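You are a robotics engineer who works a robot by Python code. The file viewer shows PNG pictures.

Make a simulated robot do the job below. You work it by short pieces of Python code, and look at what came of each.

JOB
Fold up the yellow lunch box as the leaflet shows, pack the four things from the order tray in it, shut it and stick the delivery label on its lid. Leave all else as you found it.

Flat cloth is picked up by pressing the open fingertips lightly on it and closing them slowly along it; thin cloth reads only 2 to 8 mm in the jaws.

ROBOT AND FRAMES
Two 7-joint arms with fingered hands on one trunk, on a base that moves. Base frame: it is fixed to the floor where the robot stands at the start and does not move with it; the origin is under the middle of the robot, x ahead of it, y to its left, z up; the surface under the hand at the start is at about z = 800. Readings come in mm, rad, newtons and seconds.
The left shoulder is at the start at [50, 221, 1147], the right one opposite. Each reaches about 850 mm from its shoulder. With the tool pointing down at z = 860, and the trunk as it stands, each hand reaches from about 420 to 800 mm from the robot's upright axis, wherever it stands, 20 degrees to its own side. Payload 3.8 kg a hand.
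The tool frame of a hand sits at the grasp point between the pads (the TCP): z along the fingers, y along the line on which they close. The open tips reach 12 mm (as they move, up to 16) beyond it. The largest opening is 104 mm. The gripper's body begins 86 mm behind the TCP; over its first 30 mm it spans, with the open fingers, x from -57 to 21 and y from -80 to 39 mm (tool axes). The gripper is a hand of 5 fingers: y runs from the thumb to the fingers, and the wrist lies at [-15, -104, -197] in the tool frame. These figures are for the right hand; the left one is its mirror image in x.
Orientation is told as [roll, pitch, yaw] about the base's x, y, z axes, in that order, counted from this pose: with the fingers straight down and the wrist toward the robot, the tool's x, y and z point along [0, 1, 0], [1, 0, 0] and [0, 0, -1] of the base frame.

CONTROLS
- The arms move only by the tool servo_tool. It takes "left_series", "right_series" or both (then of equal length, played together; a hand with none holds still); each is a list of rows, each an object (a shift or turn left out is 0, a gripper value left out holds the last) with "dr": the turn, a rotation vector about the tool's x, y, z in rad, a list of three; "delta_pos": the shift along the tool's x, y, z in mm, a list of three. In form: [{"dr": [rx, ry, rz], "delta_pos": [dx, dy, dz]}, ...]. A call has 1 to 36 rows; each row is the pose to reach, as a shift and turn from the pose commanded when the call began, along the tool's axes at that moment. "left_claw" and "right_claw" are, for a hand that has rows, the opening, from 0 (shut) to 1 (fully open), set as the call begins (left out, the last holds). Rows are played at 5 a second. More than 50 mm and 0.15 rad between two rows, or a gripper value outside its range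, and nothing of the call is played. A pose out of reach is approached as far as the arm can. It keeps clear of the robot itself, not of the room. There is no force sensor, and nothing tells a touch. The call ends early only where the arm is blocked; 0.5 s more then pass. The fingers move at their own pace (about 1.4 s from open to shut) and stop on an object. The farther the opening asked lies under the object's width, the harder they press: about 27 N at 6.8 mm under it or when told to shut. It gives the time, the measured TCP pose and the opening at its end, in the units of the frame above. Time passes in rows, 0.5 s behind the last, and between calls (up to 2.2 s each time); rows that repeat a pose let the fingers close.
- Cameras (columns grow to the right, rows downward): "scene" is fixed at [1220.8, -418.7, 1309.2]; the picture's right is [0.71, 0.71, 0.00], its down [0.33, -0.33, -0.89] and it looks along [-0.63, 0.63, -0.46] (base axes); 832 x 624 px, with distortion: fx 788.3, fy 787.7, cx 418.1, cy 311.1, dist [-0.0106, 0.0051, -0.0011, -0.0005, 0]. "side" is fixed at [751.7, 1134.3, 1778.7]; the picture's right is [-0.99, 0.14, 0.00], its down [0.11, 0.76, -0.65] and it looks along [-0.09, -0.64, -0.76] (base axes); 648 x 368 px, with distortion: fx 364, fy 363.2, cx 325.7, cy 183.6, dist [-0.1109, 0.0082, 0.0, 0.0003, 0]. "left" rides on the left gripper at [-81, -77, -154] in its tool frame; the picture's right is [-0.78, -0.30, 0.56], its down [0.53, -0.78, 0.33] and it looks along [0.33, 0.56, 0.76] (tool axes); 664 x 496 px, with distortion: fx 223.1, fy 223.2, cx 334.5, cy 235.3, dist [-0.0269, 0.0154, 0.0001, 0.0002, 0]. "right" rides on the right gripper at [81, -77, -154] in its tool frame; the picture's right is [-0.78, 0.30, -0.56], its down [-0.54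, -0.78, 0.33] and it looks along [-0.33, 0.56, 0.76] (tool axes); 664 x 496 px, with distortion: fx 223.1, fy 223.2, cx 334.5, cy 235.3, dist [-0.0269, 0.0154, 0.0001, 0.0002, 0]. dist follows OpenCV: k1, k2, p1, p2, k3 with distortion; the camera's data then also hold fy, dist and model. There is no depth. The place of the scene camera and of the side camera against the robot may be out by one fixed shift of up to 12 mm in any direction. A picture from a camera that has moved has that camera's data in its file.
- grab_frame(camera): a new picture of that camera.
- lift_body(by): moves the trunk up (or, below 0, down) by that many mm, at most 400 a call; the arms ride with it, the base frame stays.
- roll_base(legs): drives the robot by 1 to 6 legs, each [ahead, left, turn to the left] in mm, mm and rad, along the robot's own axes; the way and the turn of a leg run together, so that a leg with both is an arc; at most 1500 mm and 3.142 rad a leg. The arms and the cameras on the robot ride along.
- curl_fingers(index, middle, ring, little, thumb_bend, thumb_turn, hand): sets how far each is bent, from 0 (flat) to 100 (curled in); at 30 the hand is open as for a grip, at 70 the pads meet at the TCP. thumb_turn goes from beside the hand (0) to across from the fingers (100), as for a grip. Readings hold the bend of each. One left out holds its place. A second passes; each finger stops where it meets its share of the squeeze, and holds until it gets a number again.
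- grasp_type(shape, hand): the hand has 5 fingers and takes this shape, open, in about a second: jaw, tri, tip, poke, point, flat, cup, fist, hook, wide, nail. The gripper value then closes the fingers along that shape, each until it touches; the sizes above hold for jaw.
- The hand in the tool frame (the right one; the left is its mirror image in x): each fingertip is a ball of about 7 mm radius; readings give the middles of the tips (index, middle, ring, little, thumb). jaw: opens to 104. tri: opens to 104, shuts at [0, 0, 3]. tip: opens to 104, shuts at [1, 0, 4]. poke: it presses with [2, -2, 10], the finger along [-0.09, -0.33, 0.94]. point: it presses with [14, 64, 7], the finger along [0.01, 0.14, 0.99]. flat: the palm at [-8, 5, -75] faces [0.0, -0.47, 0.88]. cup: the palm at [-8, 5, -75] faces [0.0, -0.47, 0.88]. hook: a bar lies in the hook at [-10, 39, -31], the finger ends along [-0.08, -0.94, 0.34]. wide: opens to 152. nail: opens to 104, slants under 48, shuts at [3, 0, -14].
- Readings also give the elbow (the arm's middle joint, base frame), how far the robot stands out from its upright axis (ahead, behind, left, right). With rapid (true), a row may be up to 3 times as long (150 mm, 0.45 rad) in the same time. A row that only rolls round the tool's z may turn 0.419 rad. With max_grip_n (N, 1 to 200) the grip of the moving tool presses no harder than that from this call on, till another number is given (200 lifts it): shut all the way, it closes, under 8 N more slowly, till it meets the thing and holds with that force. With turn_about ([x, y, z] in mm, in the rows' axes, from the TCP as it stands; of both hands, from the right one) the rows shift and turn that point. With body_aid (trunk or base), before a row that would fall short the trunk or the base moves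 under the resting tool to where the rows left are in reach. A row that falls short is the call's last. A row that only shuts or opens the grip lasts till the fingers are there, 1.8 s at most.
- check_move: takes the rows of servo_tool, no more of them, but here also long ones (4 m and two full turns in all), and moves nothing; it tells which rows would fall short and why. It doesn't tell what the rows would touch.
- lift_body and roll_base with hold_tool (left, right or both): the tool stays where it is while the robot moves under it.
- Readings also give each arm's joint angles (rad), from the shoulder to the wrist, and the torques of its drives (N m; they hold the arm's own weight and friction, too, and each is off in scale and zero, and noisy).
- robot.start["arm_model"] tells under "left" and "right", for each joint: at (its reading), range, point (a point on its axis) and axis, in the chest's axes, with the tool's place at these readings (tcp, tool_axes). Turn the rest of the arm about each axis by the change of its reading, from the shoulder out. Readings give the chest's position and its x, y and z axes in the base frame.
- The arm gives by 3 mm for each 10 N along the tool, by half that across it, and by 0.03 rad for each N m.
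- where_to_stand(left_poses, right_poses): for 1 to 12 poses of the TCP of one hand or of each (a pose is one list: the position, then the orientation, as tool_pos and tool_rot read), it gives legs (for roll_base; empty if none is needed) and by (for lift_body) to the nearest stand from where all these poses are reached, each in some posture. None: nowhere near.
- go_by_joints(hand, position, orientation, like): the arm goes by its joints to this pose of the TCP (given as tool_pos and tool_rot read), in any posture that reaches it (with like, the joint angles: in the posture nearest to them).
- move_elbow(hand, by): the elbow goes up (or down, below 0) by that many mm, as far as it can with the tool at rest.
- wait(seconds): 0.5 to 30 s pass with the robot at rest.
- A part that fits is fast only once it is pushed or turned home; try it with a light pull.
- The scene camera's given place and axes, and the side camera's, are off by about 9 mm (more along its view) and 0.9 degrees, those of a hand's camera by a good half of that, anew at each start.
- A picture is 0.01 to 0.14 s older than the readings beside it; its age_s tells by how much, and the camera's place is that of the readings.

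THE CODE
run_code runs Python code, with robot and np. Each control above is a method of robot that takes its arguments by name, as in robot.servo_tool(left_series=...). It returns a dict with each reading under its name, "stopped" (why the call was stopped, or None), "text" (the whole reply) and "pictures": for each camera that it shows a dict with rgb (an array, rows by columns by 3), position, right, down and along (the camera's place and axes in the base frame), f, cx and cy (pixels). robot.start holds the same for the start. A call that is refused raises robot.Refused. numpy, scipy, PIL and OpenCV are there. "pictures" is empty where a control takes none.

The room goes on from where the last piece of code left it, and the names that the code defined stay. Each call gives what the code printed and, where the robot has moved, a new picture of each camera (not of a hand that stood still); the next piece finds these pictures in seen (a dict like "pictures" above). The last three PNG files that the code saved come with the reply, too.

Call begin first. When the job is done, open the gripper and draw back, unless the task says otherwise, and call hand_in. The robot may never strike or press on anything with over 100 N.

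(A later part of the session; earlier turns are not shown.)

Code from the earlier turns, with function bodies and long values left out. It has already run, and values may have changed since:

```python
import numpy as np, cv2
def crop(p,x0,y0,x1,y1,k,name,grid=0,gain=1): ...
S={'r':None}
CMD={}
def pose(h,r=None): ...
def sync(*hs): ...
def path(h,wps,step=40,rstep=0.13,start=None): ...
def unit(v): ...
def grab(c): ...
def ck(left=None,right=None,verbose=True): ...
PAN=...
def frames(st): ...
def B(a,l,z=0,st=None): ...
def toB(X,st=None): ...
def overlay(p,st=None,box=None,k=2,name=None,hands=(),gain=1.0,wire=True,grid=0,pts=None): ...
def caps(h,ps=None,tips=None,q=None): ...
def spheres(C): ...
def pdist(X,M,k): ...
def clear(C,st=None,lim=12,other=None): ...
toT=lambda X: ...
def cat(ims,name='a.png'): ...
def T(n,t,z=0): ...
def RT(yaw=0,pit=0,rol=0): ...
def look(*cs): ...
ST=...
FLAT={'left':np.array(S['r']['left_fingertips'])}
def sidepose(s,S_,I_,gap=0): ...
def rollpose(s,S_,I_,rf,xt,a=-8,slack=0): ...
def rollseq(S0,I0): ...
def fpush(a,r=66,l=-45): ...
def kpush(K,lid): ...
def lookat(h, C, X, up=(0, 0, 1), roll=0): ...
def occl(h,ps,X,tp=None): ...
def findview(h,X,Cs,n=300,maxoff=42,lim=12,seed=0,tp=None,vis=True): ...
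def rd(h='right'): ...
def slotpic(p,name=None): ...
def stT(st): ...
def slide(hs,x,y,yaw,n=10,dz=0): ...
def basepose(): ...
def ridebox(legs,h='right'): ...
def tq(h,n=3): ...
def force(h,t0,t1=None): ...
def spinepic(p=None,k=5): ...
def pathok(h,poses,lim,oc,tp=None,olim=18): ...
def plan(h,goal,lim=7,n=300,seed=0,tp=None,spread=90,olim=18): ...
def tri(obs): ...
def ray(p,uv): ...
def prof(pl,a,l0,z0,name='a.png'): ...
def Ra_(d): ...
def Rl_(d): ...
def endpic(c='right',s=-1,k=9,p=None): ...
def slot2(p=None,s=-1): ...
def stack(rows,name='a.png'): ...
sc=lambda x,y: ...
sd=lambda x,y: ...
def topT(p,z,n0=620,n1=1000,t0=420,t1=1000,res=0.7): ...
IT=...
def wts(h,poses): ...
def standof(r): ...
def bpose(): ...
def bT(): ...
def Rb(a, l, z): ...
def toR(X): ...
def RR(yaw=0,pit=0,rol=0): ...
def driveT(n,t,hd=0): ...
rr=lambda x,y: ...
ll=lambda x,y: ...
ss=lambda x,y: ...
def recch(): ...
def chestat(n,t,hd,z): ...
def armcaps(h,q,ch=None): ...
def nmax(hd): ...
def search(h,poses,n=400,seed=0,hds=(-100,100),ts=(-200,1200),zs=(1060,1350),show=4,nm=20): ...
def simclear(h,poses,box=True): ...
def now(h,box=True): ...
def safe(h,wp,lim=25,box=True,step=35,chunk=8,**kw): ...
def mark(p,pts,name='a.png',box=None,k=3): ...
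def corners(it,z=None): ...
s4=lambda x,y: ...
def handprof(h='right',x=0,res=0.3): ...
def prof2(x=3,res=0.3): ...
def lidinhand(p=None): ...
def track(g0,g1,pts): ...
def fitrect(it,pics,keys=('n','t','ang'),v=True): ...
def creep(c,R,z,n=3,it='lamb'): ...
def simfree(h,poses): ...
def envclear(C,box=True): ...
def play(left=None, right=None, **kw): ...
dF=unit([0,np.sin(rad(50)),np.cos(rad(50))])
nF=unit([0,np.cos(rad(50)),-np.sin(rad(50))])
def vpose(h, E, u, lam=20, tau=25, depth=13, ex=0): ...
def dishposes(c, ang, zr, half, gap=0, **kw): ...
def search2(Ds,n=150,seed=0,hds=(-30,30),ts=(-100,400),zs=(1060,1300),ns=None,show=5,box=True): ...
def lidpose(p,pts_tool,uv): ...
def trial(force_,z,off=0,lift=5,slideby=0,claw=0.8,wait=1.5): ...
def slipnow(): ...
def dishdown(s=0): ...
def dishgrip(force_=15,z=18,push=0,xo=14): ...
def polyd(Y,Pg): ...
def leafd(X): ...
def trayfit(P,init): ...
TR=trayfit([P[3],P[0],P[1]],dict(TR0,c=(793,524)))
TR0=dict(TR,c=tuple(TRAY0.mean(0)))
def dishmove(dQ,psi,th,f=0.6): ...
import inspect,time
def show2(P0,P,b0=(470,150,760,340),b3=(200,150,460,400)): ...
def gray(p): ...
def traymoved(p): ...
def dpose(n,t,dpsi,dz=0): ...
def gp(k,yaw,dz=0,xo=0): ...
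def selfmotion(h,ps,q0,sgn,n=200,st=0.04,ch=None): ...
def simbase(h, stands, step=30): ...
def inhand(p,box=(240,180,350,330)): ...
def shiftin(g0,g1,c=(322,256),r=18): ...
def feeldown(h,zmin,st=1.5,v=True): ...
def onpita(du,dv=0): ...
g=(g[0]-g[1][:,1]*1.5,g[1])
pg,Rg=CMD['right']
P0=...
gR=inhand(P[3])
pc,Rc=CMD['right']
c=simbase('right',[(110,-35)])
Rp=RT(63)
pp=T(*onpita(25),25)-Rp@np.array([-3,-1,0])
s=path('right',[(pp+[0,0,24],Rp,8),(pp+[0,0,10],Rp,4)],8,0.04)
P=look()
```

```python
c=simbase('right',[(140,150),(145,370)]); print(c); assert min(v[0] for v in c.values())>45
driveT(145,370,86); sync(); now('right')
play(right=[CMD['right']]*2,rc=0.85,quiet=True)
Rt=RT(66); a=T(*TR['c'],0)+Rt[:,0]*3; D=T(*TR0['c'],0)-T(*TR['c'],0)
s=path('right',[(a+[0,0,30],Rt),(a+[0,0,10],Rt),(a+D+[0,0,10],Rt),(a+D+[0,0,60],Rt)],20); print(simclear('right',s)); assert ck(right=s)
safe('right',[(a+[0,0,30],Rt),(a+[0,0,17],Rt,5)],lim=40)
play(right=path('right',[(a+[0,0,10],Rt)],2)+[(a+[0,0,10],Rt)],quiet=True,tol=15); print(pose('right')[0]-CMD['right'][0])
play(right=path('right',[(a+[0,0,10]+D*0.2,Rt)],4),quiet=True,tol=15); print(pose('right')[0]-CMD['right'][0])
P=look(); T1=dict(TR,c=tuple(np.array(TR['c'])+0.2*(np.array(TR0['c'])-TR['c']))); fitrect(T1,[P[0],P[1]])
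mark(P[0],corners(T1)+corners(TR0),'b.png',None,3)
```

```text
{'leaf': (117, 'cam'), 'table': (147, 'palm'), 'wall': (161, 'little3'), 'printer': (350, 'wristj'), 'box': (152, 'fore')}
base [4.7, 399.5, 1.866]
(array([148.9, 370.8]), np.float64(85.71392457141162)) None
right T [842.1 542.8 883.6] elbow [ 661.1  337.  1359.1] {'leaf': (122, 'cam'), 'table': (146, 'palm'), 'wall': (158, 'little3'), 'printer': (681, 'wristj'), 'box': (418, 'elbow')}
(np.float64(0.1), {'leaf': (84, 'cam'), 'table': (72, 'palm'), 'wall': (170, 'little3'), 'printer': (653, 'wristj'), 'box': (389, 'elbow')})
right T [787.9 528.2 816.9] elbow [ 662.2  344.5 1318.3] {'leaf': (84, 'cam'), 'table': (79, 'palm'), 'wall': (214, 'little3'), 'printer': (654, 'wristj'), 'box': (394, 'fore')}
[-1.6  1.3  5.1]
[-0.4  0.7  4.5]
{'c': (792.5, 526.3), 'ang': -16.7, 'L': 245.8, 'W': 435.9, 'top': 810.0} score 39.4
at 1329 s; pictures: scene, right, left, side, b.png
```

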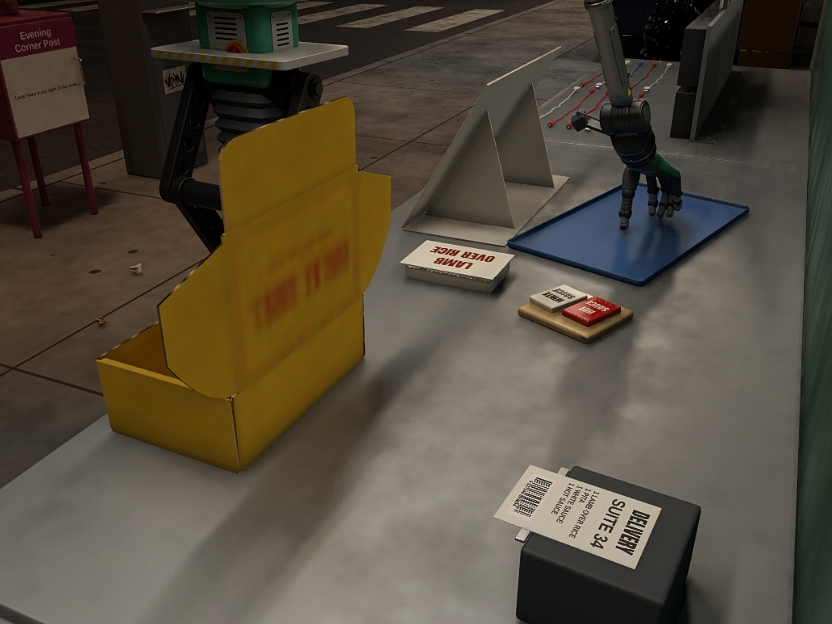

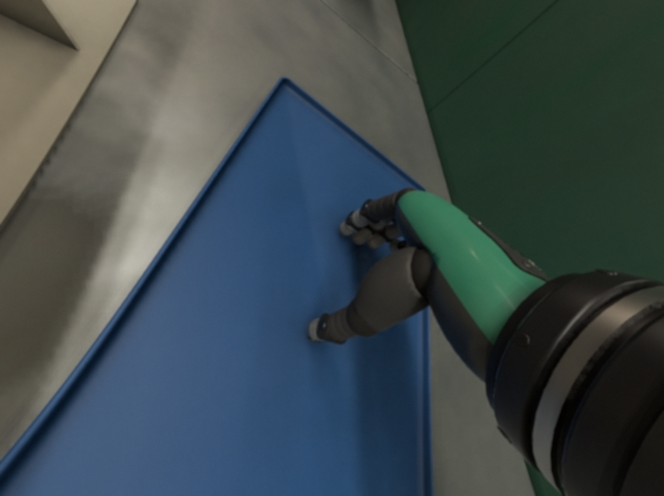

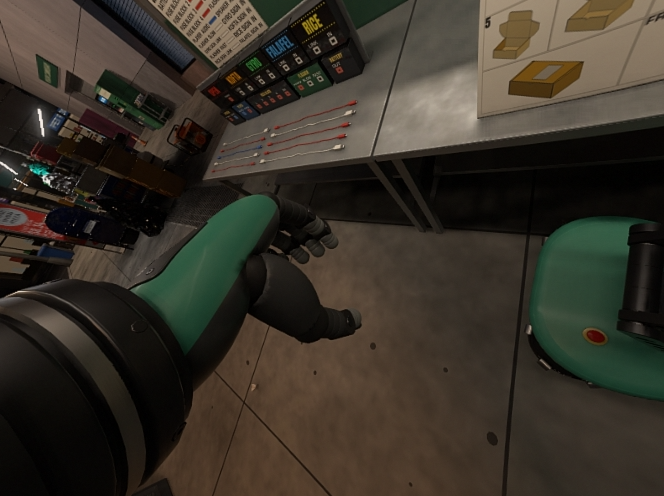

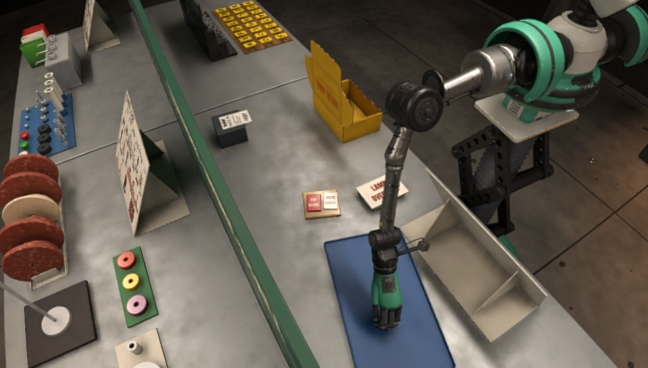

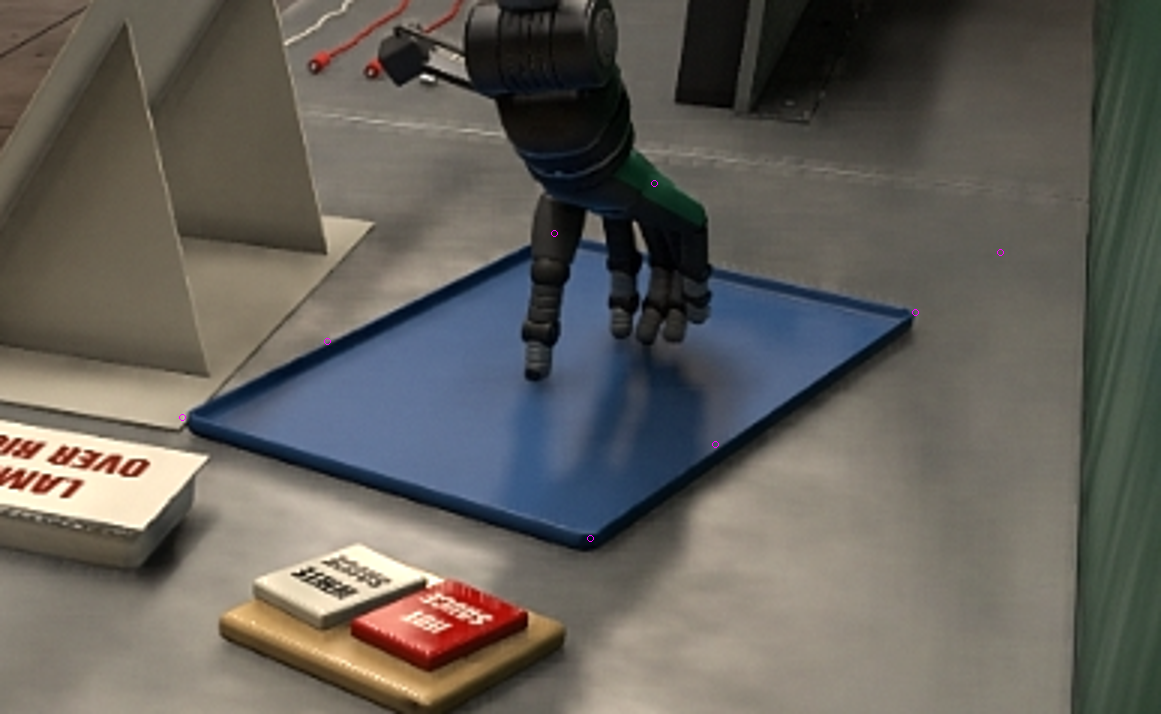

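```python
pc,Rc=CMD['right']; play(right=path('right',[(pc+[0,0,40],Rc)],8),quiet=True,tol=15); sync('right')
c=simbase('right',[(160,500)]); print(c); assert min(v[0] for v in c.values())>45
driveT(158,495,86); sync(); now('right')
Rt=RT(73.2); a=T(*TR['c'],0)+Rt[:,0]*2.5+Rt[:,1]*145
s=path('right',[(a+[0,0,30],Rt),(a+[0,0,15],Rt),(a+D+Rt[:,1]*12+[0,0,15],Rt),(a+D+[0,0,60],Rt)],20); print(simclear('right',s)); assert ck(right=s)
safe('right',[(a+[0,0,30],Rt),(a+[0,0,18],Rt,5)],lim=40)
play(right=path('right',[(a+[0,0,14.5],Rt)],2)+[(a+[0,0,14.5],Rt)],quiet=True,tol=15); print(pose('right')[0],pose('right')[0]-CMD['right'][0])
play(right=path('right',[(a+[0,0,14.5]+unit(D)*45,Rt)],4),quiet=True,tol=15); print(pose('right')[0]-CMD['right'][0],np.array(S['r']['right_fingertips']))
P=look(); T1=dict(TR,c=tuple(np.array(TR['c'])+0.22*(np.array(TR0['c'])-TR['c']))); fitrect(T1,[P[0],P[1]])
mark(P[0],corners(T1)+corners(TR0),'b.png',None,3)
```

```text
{'leaf': (90, 'cam'), 'table': (113, 'palm'), 'wall': (195, 'little3'), 'printer': (719, 'wristj'), 'box': (430, 'elbow')}
base [-32.5, 519.1, 1.867]
(array([157.4, 495.7]), np.float64(85.7712203509247)) None
right T [805.8 686.2 851.4] elbow [ 670.6  466.3 1334.1] {'leaf': (97, 'cam'), 'table': (113, 'palm'), 'wall': (196, 'little3'), 'printer': (811, 'wristj'), 'box': (506, 'elbow')}
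(np.float64(0.1), {'leaf': (64, 'elbow'), 'table': (77, 'palm'), 'wall': (128, 'little3'), 'printer': (780, 'wristj'), 'box': (496, 'elbow')})
right T [830.7 666.  817.7] elbow [ 670.5  480.  1302.5] {'leaf': (131, 'cam'), 'table': (80, 'palm'), 'wall': (175, 'little3'), 'printer': (778, 'wristj'), 'box': (496, 'elbow')}
[534.  921.5 815.2] [-0.9 -0.2  0.7]
[ 1.  -1.4  2. ] [[  6.   50.9   4.1]
 [-11.3  52.1   4.2]
 [-26.9  52.4   0. ]
 [-42.3  50.  -15.8]
 [  0.4 -51.4   2.4]]
{'c': (801.1, 552.3), 'ang': -16.5, 'L': 245.8, 'W': 435.9, 'top': 810.0} score 41.2
at 1338 s; pictures: scene, right, left, side, b.png
```

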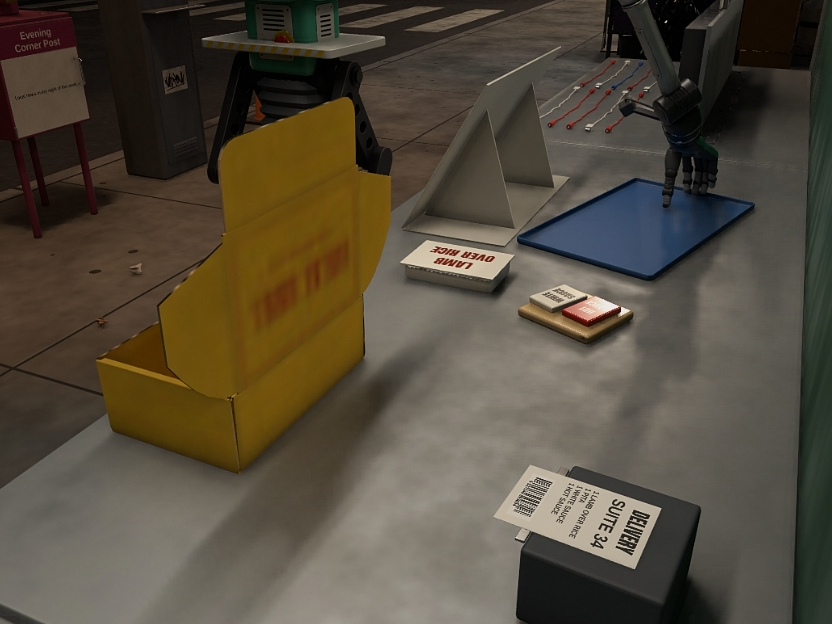

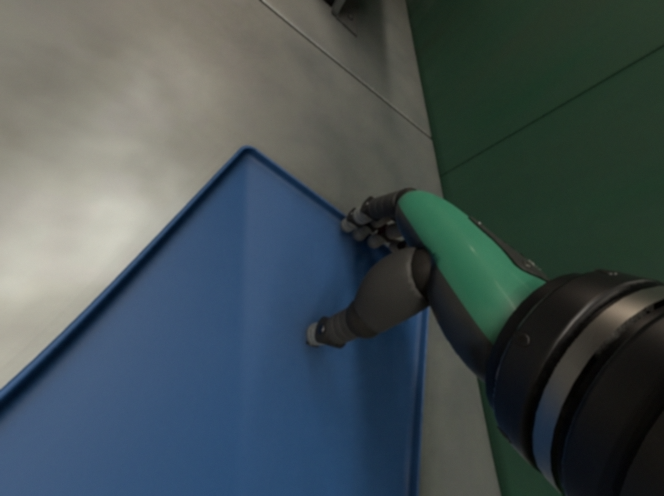

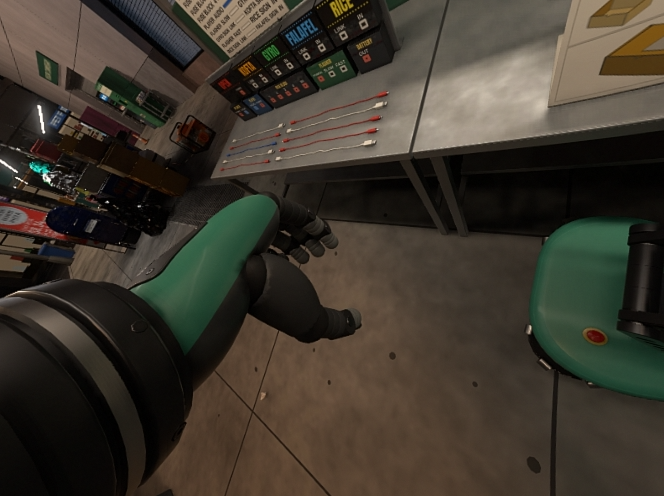

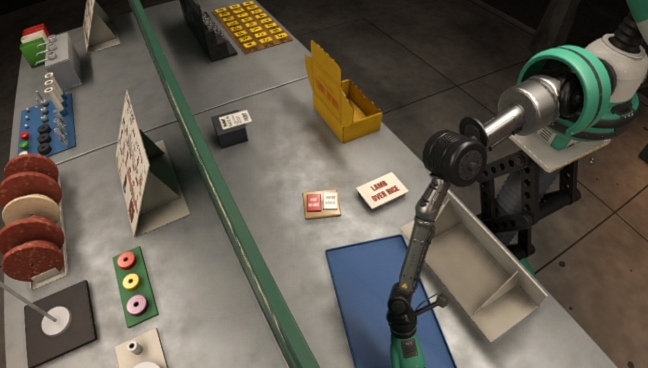

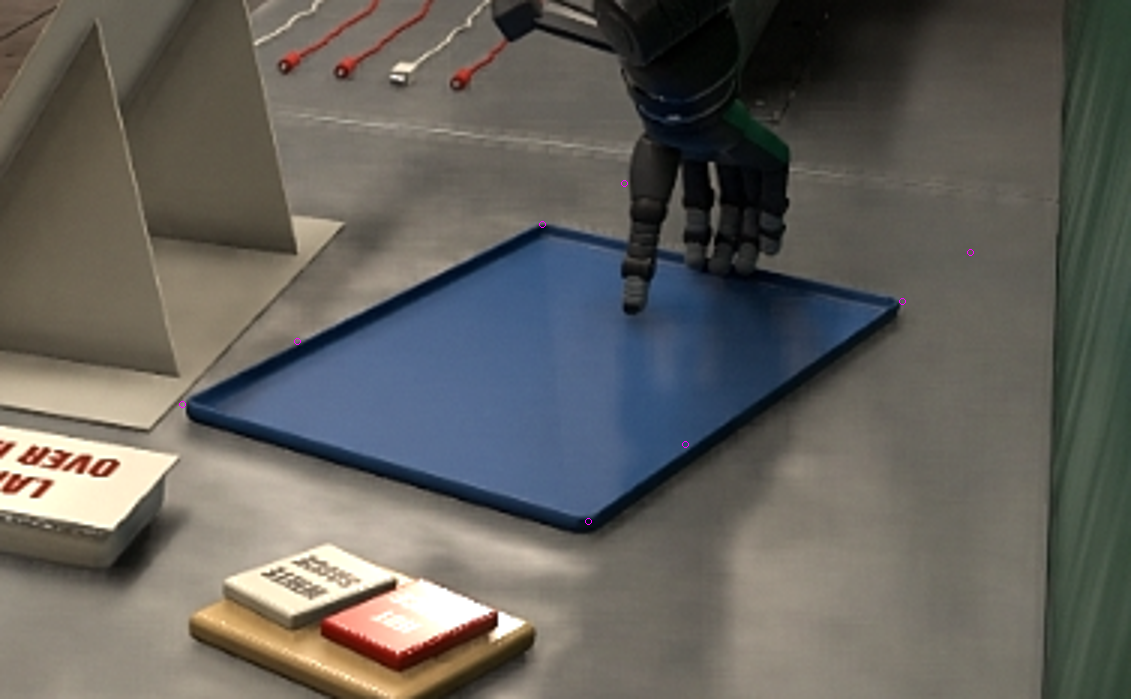

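```python
rem=T(*TR0['c'],0)-T(*T1['c'],0); pc,Rc=CMD['right']
s=path('right',[(pc+rem*0.6,Rc)],5); assert ck(right=s); play(right=s,quiet=True,tol=15); now('right')
T1['c']=tuple(np.array(T1['c'])+0.6*(np.array(TR0['c'])-T1['c'])); fitrect(T1,[grab('scene')])
rem=T(*TR0['c'],0)-T(*T1['c'],0); pc,Rc=CMD['right']; assert np.linalg.norm(rem)<70
s=path('right',[(pc+rem,Rc,4),(pc+rem-Rc[:,1]*10+[0,0,6],Rc,4),(pc+rem-Rc[:,1]*60+[0,0,60],Rc,15)],5); assert ck(right=s); play(right=s,quiet=True,tol=15); now('right')
P=look(); T1['c']=TR0['c']; fitrect(T1,[P[0]]); print(TR0); TR.update(T1)
p0=robot.start['pictures']['scene']
cat([crop(p0,380,130,832,330,2.2,None,gain=1.2),crop(P[0],380,130,832,330,2.2,None,gain=1.2)],'b.png')
```

```text
right T [864.1 782.  813.6] elbow [ 653.9  541.1 1239. ] {'leaf': (125, 'elbow'), 'table': (76, 'palm'), 'wall': (142, 'little3'), 'printer': (845, 'elbow'), 'box': (516, 'shoulder2')}
{'c': (822.6, 625.5), 'ang': -16.1, 'L': 245.8, 'W': 435.9, 'top': 810.0} score 24.8
right T [858.9 773.4 873.7] elbow [ 669.2  503.4 1298.5] {'leaf': (149, 'cam'), 'table': (136, 'palm'), 'wall': (147, 'little3'), 'printer': (833, 'elbow'), 'box': (514, 'shoulder2')}
{'c': (835.4, 672.2), 'ang': -15.3, 'L': 245.8, 'W': 435.9, 'top': 810.0} score 25.4
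{'c': (834.8, 675.2), 'ang': -17.1, 'L': 245.8, 'W': 435.9, 'top': 810.0}
at 1346 s; pictures: scene, right, side, b.png
```

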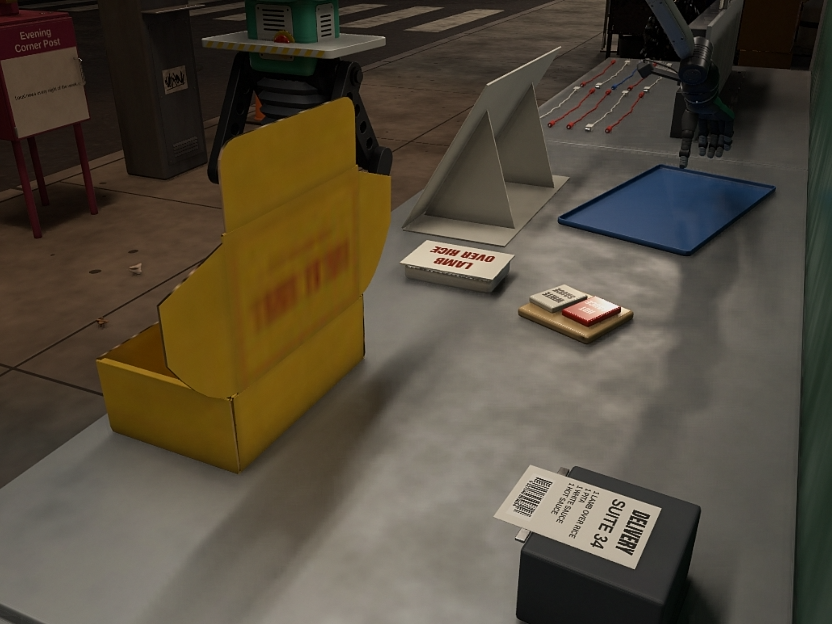

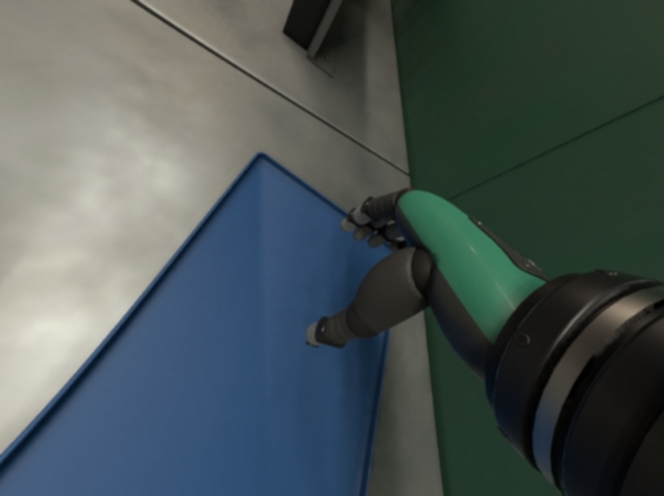

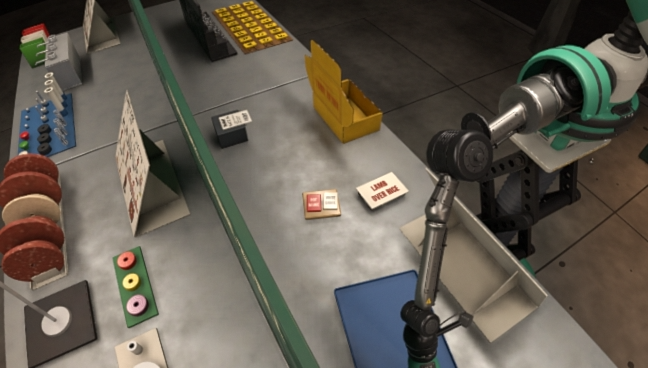

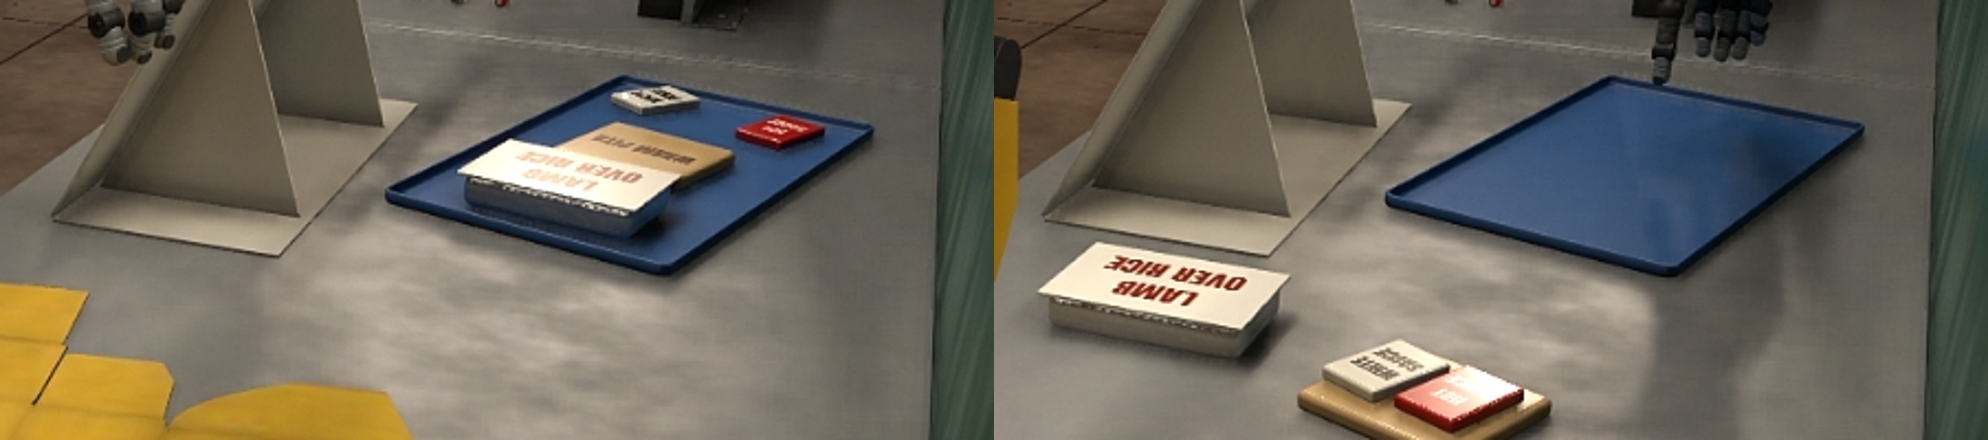

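```python
b,hd=bT()
safe('right',[(T(b[0]+660,b[1]+200,170),RT(65))],lim=50)
c=simbase('right',[(150,0),(-360,0)]); print(c); assert min(v[0] for v in c.values())>45
driveT(150,0,86); sync(); c=simbase('right',[(-360,0)]); print(c); assert min(v[0] for v in c.values())>45
driveT(-360,0,86); sync(); now('right')
print(nF,dF,FLAT)
```

```text
right T [815.6 693.9 970.6] elbow [ 648.5  411.6 1405.8] {'leaf': (119, 'cam'), 'table': (233, 'palm'), 'wall': (186, 'little3'), 'printer': (819, 'elbow'), 'box': (503, 'elbow')}
{'leaf': (94, 'middle1'), 'table': (233, 'palm'), 'wall': (186, 'little3'), 'printer': (414, 'wristj'), 'box': (119, 'wristj')}
base [145.5, 59.1, 1.874]
(array([157. ,   2.5]), np.float64(86.17229080751628)) None
{'leaf': (84, 'middle1'), 'table': (231, 'palm'), 'wall': (221, 'little3'), 'printer': (427, 'wristj'), 'box': (122, 'wristj')}
base [-335.4, -133.5, 1.872]
(array([-361. ,   -3.2]), np.float64(86.05769924849011)) None
right T [295.7 203.8 968.6] elbow [ 129.8  -84.1 1404.2] {'leaf': (180, 'ring3'), 'table': (237, 'palm'), 'wall': (706, 'little3'), 'printer': (703, 'wristj'), 'box': (255, 'thumb3')}
[ 0.   0.6 -0.8] [0.  0.8 0.6] {'left': array([[-12.1,  96.2, -23.5],
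       [ 11. , 106.4, -18.7],
       [ 33.6,  97.7, -24.1],
       [ 55.5,  75.7, -37.6],
       [-40.7,  57. , -46.7]]), 'right': array([[ 12.1,  96.3, -24. ],
       [-11.5, 106.1, -19.6],
       [-32.3,  96.9, -24.1],
       [-54.6,  74.7, -35.9],
       [ 40.9,  57.2, -47.4]])}
at 1356 s; pictures: scene, right, left, side
```

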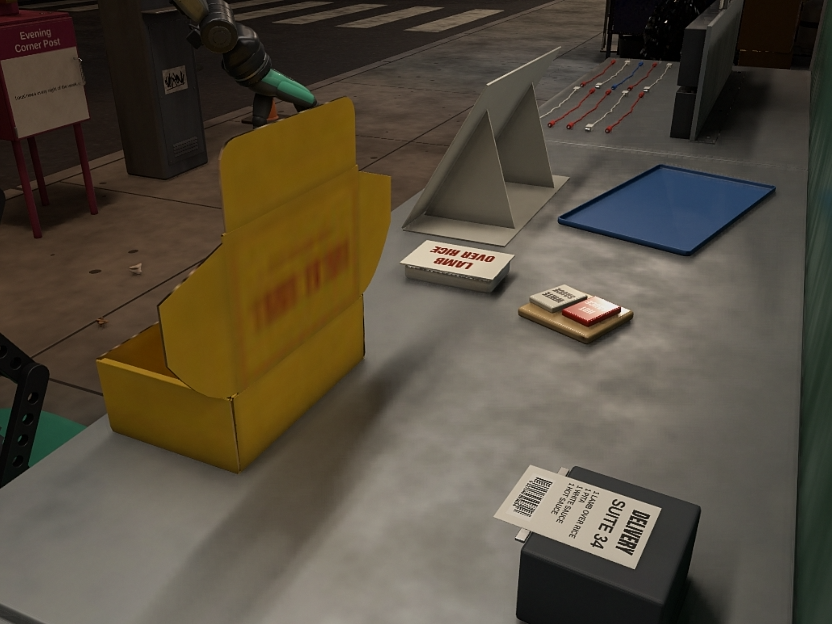

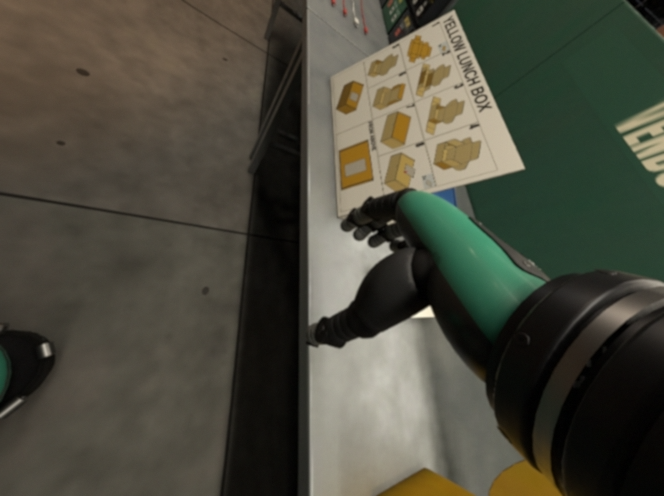

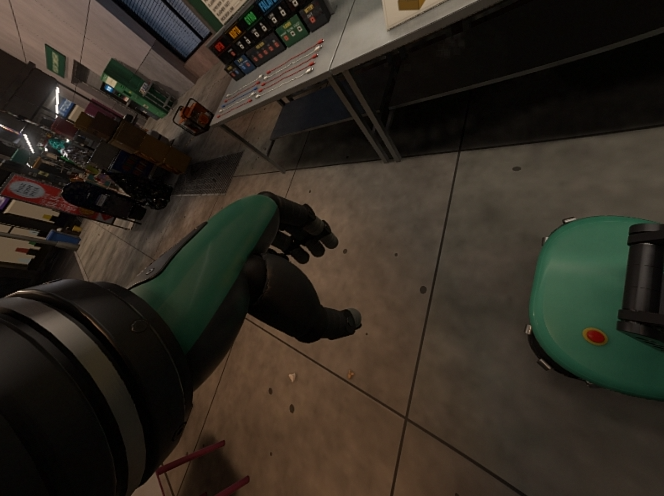

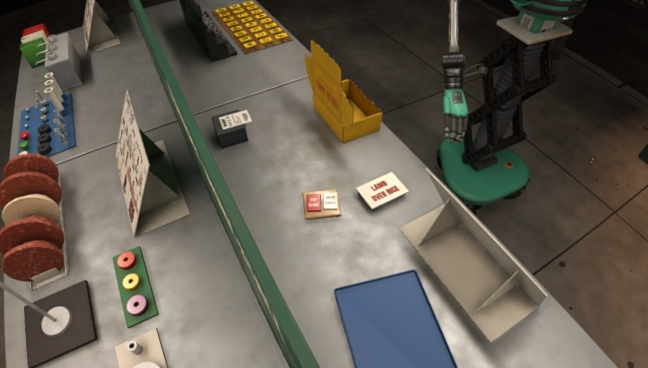

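```python
pk=(Rb(420,-230,1150),RR(45)) if callable(Rb) else None
print(pk)
s=path('right',[(Rb(330,-480,1080),RR(0)),pk],35,0.11); print(simclear('right',s),ck(right=s))
cB=toT(B(8,0,0))[:2]; angB=ST['yaw']-21.2
for lam in (15,20,25):
  for tau in (0,12,25):
    D=dishposes(cB,angB,829.5,74.7,0,lam=lam,tau=tau)
    C=caps('right',D['right'],FLAT['right'])
    print(lam,tau,clear(C,lim=8))
```

```text
(array([-240.4,  335.8, 1150. ]), array([[-0.5, -0.9,  0. ],
       [-0.9,  0.5,  0. ],
       [ 0. ,  0. , -1. ]]))
(np.float64(0.0), {'leaf': (196, 'ring3'), 'table': (258, 'palm'), 'wall': (729, 'little3'), 'printer': (729, 'wristj'), 'box': (279, 'thumb3')}) True
15 0 {}
15 12 {}
15 25 {}
20 0 {}
20 12 {}
20 25 {}
25 0 {}
25 12 {}
25 25 {}
at 1356 s; pictures: scene, side
```

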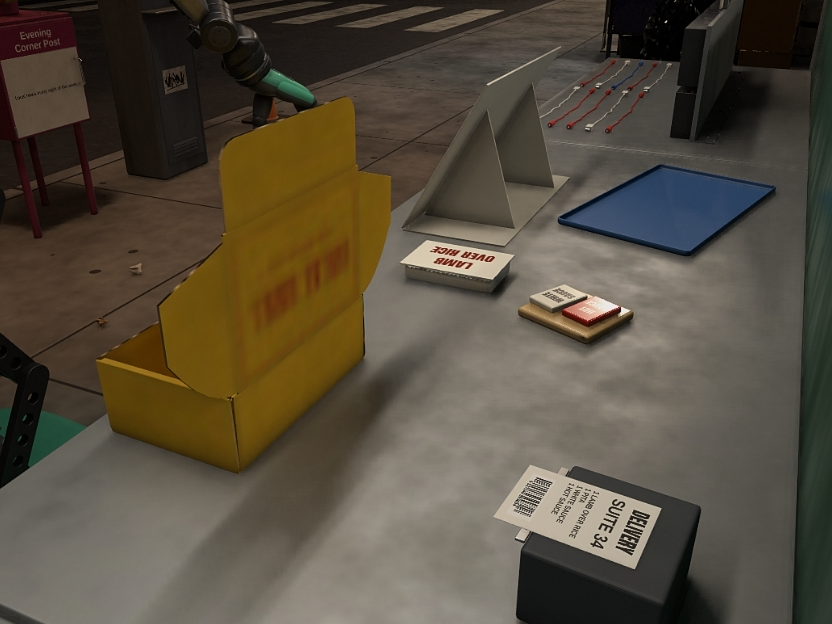

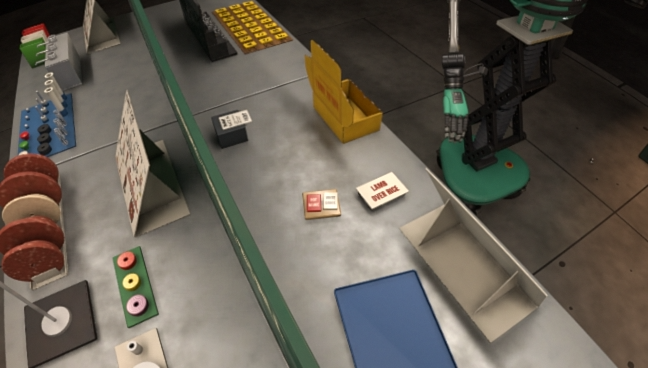

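```python
safe('right',[(Rb(330,-480,1080),RR(0)),pk],lim=60); print(S['r']['right_joint angles'],S['r']['left_joint angles'])
driveT(-350,100,0); sync(); now('right'); now('left')
for lam in (20,25,30):
  for tau in (0,12,25):
    D=dishposes(cB,angB,829.5,74.7,0,lam=lam,tau=tau)
    C=caps('right',D['right'],FLAT['right'])
    print(lam,tau,clear(C,lim=30))
print([(c[3],c[2]) for c in C])
```

```text
right T [-102.1  398.2 1150.5] elbow [  81.7   63.6 1510.1] {'leaf': (587, 'thumb3'), 'table': (607, 'wristj'), 'wall': (921, 'elbow'), 'printer': (998, 'elbow'), 'box': (577, 'elbow')}
[-0.265, 2.299, 0.054, 2.128, -0.656, 0.401, 2.567] [0.569, 1.161, -0.349, 2.117, 1.445, -1.316, -0.089]
base [-364.2, -33.0, 0.357]
(array([-351.5,  100.9]), np.float64(-0.7454067138296097)) None
right T [  62.  -140.8 1149.4] elbow [-263.2 -335.7 1508.8] {'leaf': (631, 'middle2'), 'table': (490, 'palm'), 'wall': (934, 'little3'), 'printer': (801, 'little3'), 'box': (373, 'ring3')}
left T [  69.3  319.2 1158.3] elbow [-243.4  582.5 1236.3] {'leaf': (432, 'little3'), 'table': (493, 'palm'), 'wall': (934, 'ring1'), 'printer': (979, 'middle1'), 'box': (525, 'middle2')}
20 0 {'table': (9.3, 'middle3')}
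20 12 {'table': (9.3, 'middle3')}
20 25 {'table': (8.7, 'index3')}
25 0 {'table': (9.3, 'middle3')}
25 12 {'table': (9.3, 'middle3')}
25 25 {'table': (8.5, 'index3')}
30 0 {'table': (9.3, 'middle3')}
30 12 {'table': (9.3, 'middle3')}
30 25 {'table': (8.3, 'index3')}
[('index1', 9.5), ('index2', 8.5), ('index3', 7.2), ('palm', 14), ('middle1', 9.5), ('middle2', 8.5), ('middle3', 7.2), ('palm', 14), ('ring1', 9.5), ('ring2', 8.5), ('ring3', 7.2), ('palm', 14), ('little1', 9.5), ('little2', 8.5), ('little3', 7.2), ('palm', 14), ('thumb1', 15), ('thumb2', 10), ('thumb3', 8), ('wrist', 38), ('cam', 25)]
at 1365 s; pictures: scene, right, left, side
```

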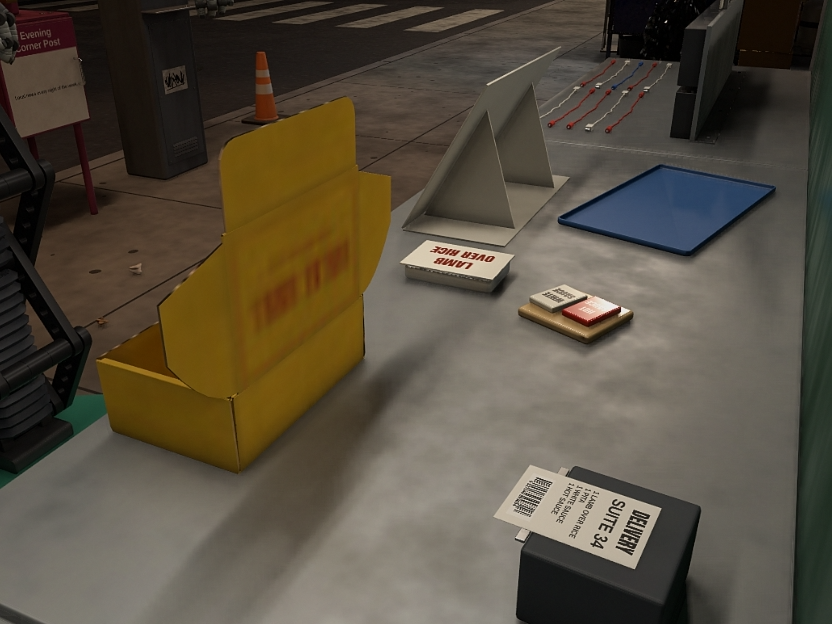

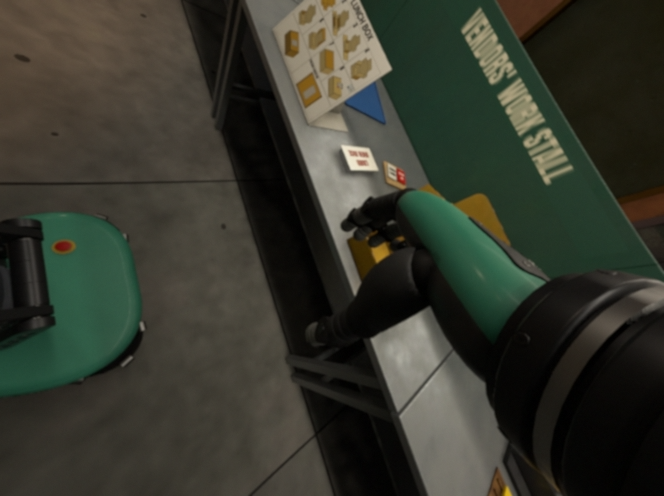

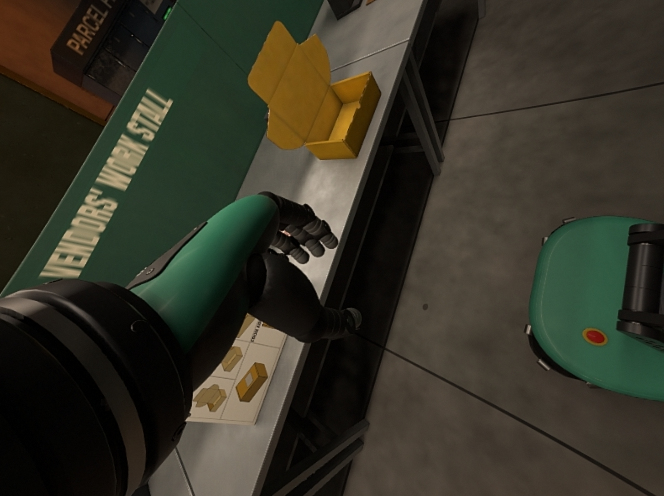

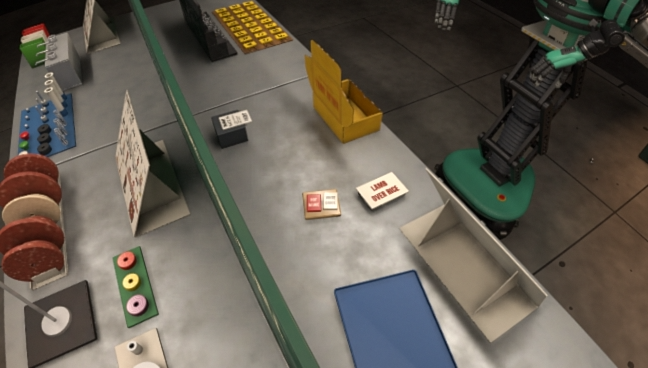

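```python
print(ST,cB,angB,B(0,0,0),toT(B(0,0,0)))
def boxd(C,st=None,keys=('F','K','SL','SR','IL','IR','lid','T','DL','DR')):
    X,Rr,N=spheres(C); M=frames(st or ST); out={}
    for k in keys:
        d=pdist(X,M[k],k)-Rr; i=d.argmin(); out[k]=(round(float(d[i]),1),N[i])
    return out
D=dishposes(cB,angB,829.5,74.7,0,lam=20,tau=25); C=caps('right',D['right'],FLAT['right'])
print(boxd(C)); print([ (c[3],toB(c[0]).round().tolist(),toB(c[1]).round().tolist()) for c in C])
P=look(); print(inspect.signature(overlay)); print(list(PAN.keys()))
```

```text
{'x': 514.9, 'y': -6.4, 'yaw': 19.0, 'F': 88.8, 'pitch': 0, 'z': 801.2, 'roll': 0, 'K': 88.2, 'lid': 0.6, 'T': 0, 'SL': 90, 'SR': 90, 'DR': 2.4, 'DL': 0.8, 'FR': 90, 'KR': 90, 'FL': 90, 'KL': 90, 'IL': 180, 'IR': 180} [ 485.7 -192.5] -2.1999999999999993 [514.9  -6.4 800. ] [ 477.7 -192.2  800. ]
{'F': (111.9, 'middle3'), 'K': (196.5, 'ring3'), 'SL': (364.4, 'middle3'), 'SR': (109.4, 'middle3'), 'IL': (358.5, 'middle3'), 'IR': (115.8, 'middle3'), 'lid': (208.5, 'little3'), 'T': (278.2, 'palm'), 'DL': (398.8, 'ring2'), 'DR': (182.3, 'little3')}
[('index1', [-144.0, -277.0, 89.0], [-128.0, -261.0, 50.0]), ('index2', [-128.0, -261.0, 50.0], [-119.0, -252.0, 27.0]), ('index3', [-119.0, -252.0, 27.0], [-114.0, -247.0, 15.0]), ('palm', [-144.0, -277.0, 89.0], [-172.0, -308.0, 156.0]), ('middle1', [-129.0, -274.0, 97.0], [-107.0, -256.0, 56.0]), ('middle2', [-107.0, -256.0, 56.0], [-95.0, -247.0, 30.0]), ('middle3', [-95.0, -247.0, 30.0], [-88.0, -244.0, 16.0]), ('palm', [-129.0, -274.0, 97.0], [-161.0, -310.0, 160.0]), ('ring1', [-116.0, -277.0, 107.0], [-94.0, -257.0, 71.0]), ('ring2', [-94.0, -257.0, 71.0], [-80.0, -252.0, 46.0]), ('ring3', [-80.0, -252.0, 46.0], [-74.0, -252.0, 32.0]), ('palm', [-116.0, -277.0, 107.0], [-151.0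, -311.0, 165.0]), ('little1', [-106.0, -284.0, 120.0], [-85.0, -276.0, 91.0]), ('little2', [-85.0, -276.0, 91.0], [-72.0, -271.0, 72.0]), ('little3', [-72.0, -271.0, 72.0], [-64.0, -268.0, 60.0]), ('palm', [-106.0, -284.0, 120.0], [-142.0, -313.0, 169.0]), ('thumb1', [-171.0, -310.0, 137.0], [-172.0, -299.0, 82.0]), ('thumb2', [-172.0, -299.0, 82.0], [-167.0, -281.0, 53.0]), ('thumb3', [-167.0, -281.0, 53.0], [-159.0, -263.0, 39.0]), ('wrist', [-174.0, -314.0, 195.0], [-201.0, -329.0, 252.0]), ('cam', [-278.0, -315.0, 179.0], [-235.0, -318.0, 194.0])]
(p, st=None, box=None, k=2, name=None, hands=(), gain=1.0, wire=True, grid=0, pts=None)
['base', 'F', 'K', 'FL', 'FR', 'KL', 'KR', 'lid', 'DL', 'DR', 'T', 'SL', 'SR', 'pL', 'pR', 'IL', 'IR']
at 1365 s; pictures: none, as the robot has not moved
```

```python
for lam in (15,20,25):
  for tau in (0,12,25):
   for ex in (0,15):
    D=dishposes(B(10,0,0)[:2],angB,829.5,74.7,0,lam=lam,tau=tau,ex=ex); C=caps('right',D['right'],FLAT['right'])
    print(lam,tau,ex,boxd(C,keys=('F','K','IR','lid','DR')))
D=dishposes(B(10,0,0)[:2],angB,829.5,74.7,0,lam=20,tau=12); C=caps('right',D['right'],FLAT['right'])
print([ (c[3],toB(c[0]).round().tolist(),toB(c[1]).round().tolist()) for c in C]); M=frames(ST); print(toB(M['IR'][:3,3]),toB(M['SR'][:3,3]),toB(M['F'][:3,3]),toB(M['K'][:3,3]))
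```

```text
15 0 0 {'F': (34.7, 'thumb2'), 'K': (25.7, 'little3'), 'IR': (-9.0, 'thumb2'), 'lid': (31.1, 'little1'), 'DR': (33.9, 'little1')}
15 0 15 {'F': (49.7, 'thumb2'), 'K': (10.7, 'little3'), 'IR': (-9.0, 'thumb2'), 'lid': (16.2, 'little1'), 'DR': (19.4, 'palm')}
15 12 0 {'F': (19.8, 'thumb2'), 'K': (34.0, 'little3'), 'IR': (-9.6, 'thumb2'), 'lid': (42.6, 'little2'), 'DR': (46.0, 'little2')}
15 12 15 {'F': (34.8, 'thumb2'), 'K': (19.0, 'little3'), 'IR': (-9.6, 'thumb2'), 'lid': (28.7, 'little2'), 'DR': (32.6, 'little2')}
15 25 0 {'F': (-2.8, 'thumb1'), 'K': (44.7, 'little3'), 'IR': (-9.0, 'thumb1'), 'lid': (51.3, 'little3'), 'DR': (54.8, 'little3')}
15 25 15 {'F': (12.1, 'thumb1'), 'K': (29.7, 'little3'), 'IR': (-9.0, 'thumb1'), 'lid': (38.3, 'little3'), 'DR': (42.4, 'little2')}
20 0 0 {'F': (34.7, 'thumb2'), 'K': (25.6, 'little3'), 'IR': (-6.8, 'thumb2'), 'lid': (31.3, 'little1'), 'DR': (32.8, 'little1')}
20 0 15 {'F': (49.7, 'thumb2'), 'K': (10.6, 'little3'), 'IR': (-6.8, 'thumb2'), 'lid': (16.5, 'little1'), 'DR': (18.3, 'palm')}
20 12 0 {'F': (19.7, 'thumb2'), 'K': (34.0, 'little3'), 'IR': (-9.0, 'thumb2'), 'lid': (43.4, 'little2'), 'DR': (45.6, 'little2')}
20 12 15 {'F': (34.7, 'thumb2'), 'K': (19.0, 'little3'), 'IR': (-9.0, 'thumb2'), 'lid': (29.5, 'little2'), 'DR': (31.8, 'little2')}
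20 25 0 {'F': (-1.0, 'thumb1'), 'K': (44.7, 'little3'), 'IR': (-9.2, 'thumb2'), 'lid': (52.2, 'little3'), 'DR': (54.9, 'little3')}
20 25 15 {'F': (12.9, 'thumb1'), 'K': (29.7, 'little3'), 'IR': (-9.2, 'thumb2'), 'lid': (39.4, 'little3'), 'DR': (42.1, 'little2')}
25 0 0 {'F': (34.8, 'thumb2'), 'K': (25.5, 'little3'), 'IR': (-5.7, 'index1'), 'lid': (31.8, 'little1'), 'DR': (32.4, 'little1')}
25 0 15 {'F': (49.7, 'thumb2'), 'K': (10.6, 'little3'), 'IR': (-5.7, 'index1'), 'lid': (17.1, 'little1'), 'DR': (17.6, 'little1')}
25 12 0 {'F': (19.6, 'thumb2'), 'K': (33.9, 'little3'), 'IR': (-8.5, 'palm'), 'lid': (44.3, 'little2'), 'DR': (45.8, 'little2')}
25 12 15 {'F': (34.6, 'thumb2'), 'K': (18.9, 'little3'), 'IR': (-8.5, 'palm'), 'lid': (30.5, 'little2'), 'DR': (31.8, 'little2')}
25 25 0 {'F': (1.7, 'thumb1'), 'K': (44.6, 'little3'), 'IR': (-10.7, 'palm'), 'lid': (53.3, 'little3'), 'DR': (55.5, 'little3')}
25 25 15 {'F': (14.3, 'thumb1'), 'K': (29.6, 'little3'), 'IR': (-10.7, 'palm'), 'lid': (40.7, 'little3'), 'DR': (42.4, 'little2')}
[('index1', [-27.0, -114.0, 99.0], [-21.0, -97.0, 57.0]), ('index2', [-21.0, -97.0, 57.0], [-17.0, -88.0, 33.0]), ('index3', [-17.0, -88.0, 33.0], [-15.0, -82.0, 20.0]), ('palm', [-27.0, -114.0, 99.0], [-38.0, -146.0, 170.0]), ('middle1', [-10.0, -110.0, 103.0], [0.0, -90.0, 59.0]), ('middle2', [0.0, -90.0, 59.0], [7.0, -81.0, 31.0]), ('middle3', [7.0, -81.0, 31.0], [10.0, -78.0, 16.0]), ('palm', [-10.0, -110.0, 103.0], [-26.0, -147.0, 172.0]), ('ring1', [5.0, -112.0, 110.0], [17.0, -90.0, 71.0]), ('ring2', [17.0, -90.0, 71.0], [25.0, -85.0, 43.0]), ('ring3', [25.0, -85.0, 43.0], [28.0, -85.0, 29.0]), ('palm', [5.0, -112.0, 110.0], [-15.0, -148.0, 174.0]), ('little1', [17.0, -118.0, 122.0], [31.0, -109.0, 88.0]), ('little2', [31.0, -109.0, 88.0], [40.0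, -103.0, 67.0]), ('little3', [40.0, -103.0, 67.0], [45.0, -99.0, 54.0]), ('palm', [17.0, -118.0, 122.0], [-5.0, -149.0, 176.0]), ('thumb1', [-40.0, -149.0, 151.0], [-54.0, -138.0, 98.0]), ('thumb2', [-54.0, -138.0, 98.0], [-56.0, -121.0, 69.0]), ('thumb3', [-56.0, -121.0, 69.0], [-53.0, -102.0, 54.0]), ('wrist', [-30.0, -153.0, 209.0], [-44.0, -169.0, 270.0]), ('cam', [-136.0, -162.0, 215.0], [-89.0, -161.0, 221.0])]
[   0.  -121.5   89.7] [   0.  -127.5    1.2] [-84.5  -0.    1.2] [84.5  0.   1.2]
at 1365 s; pictures: none, as the robot has not moved
```

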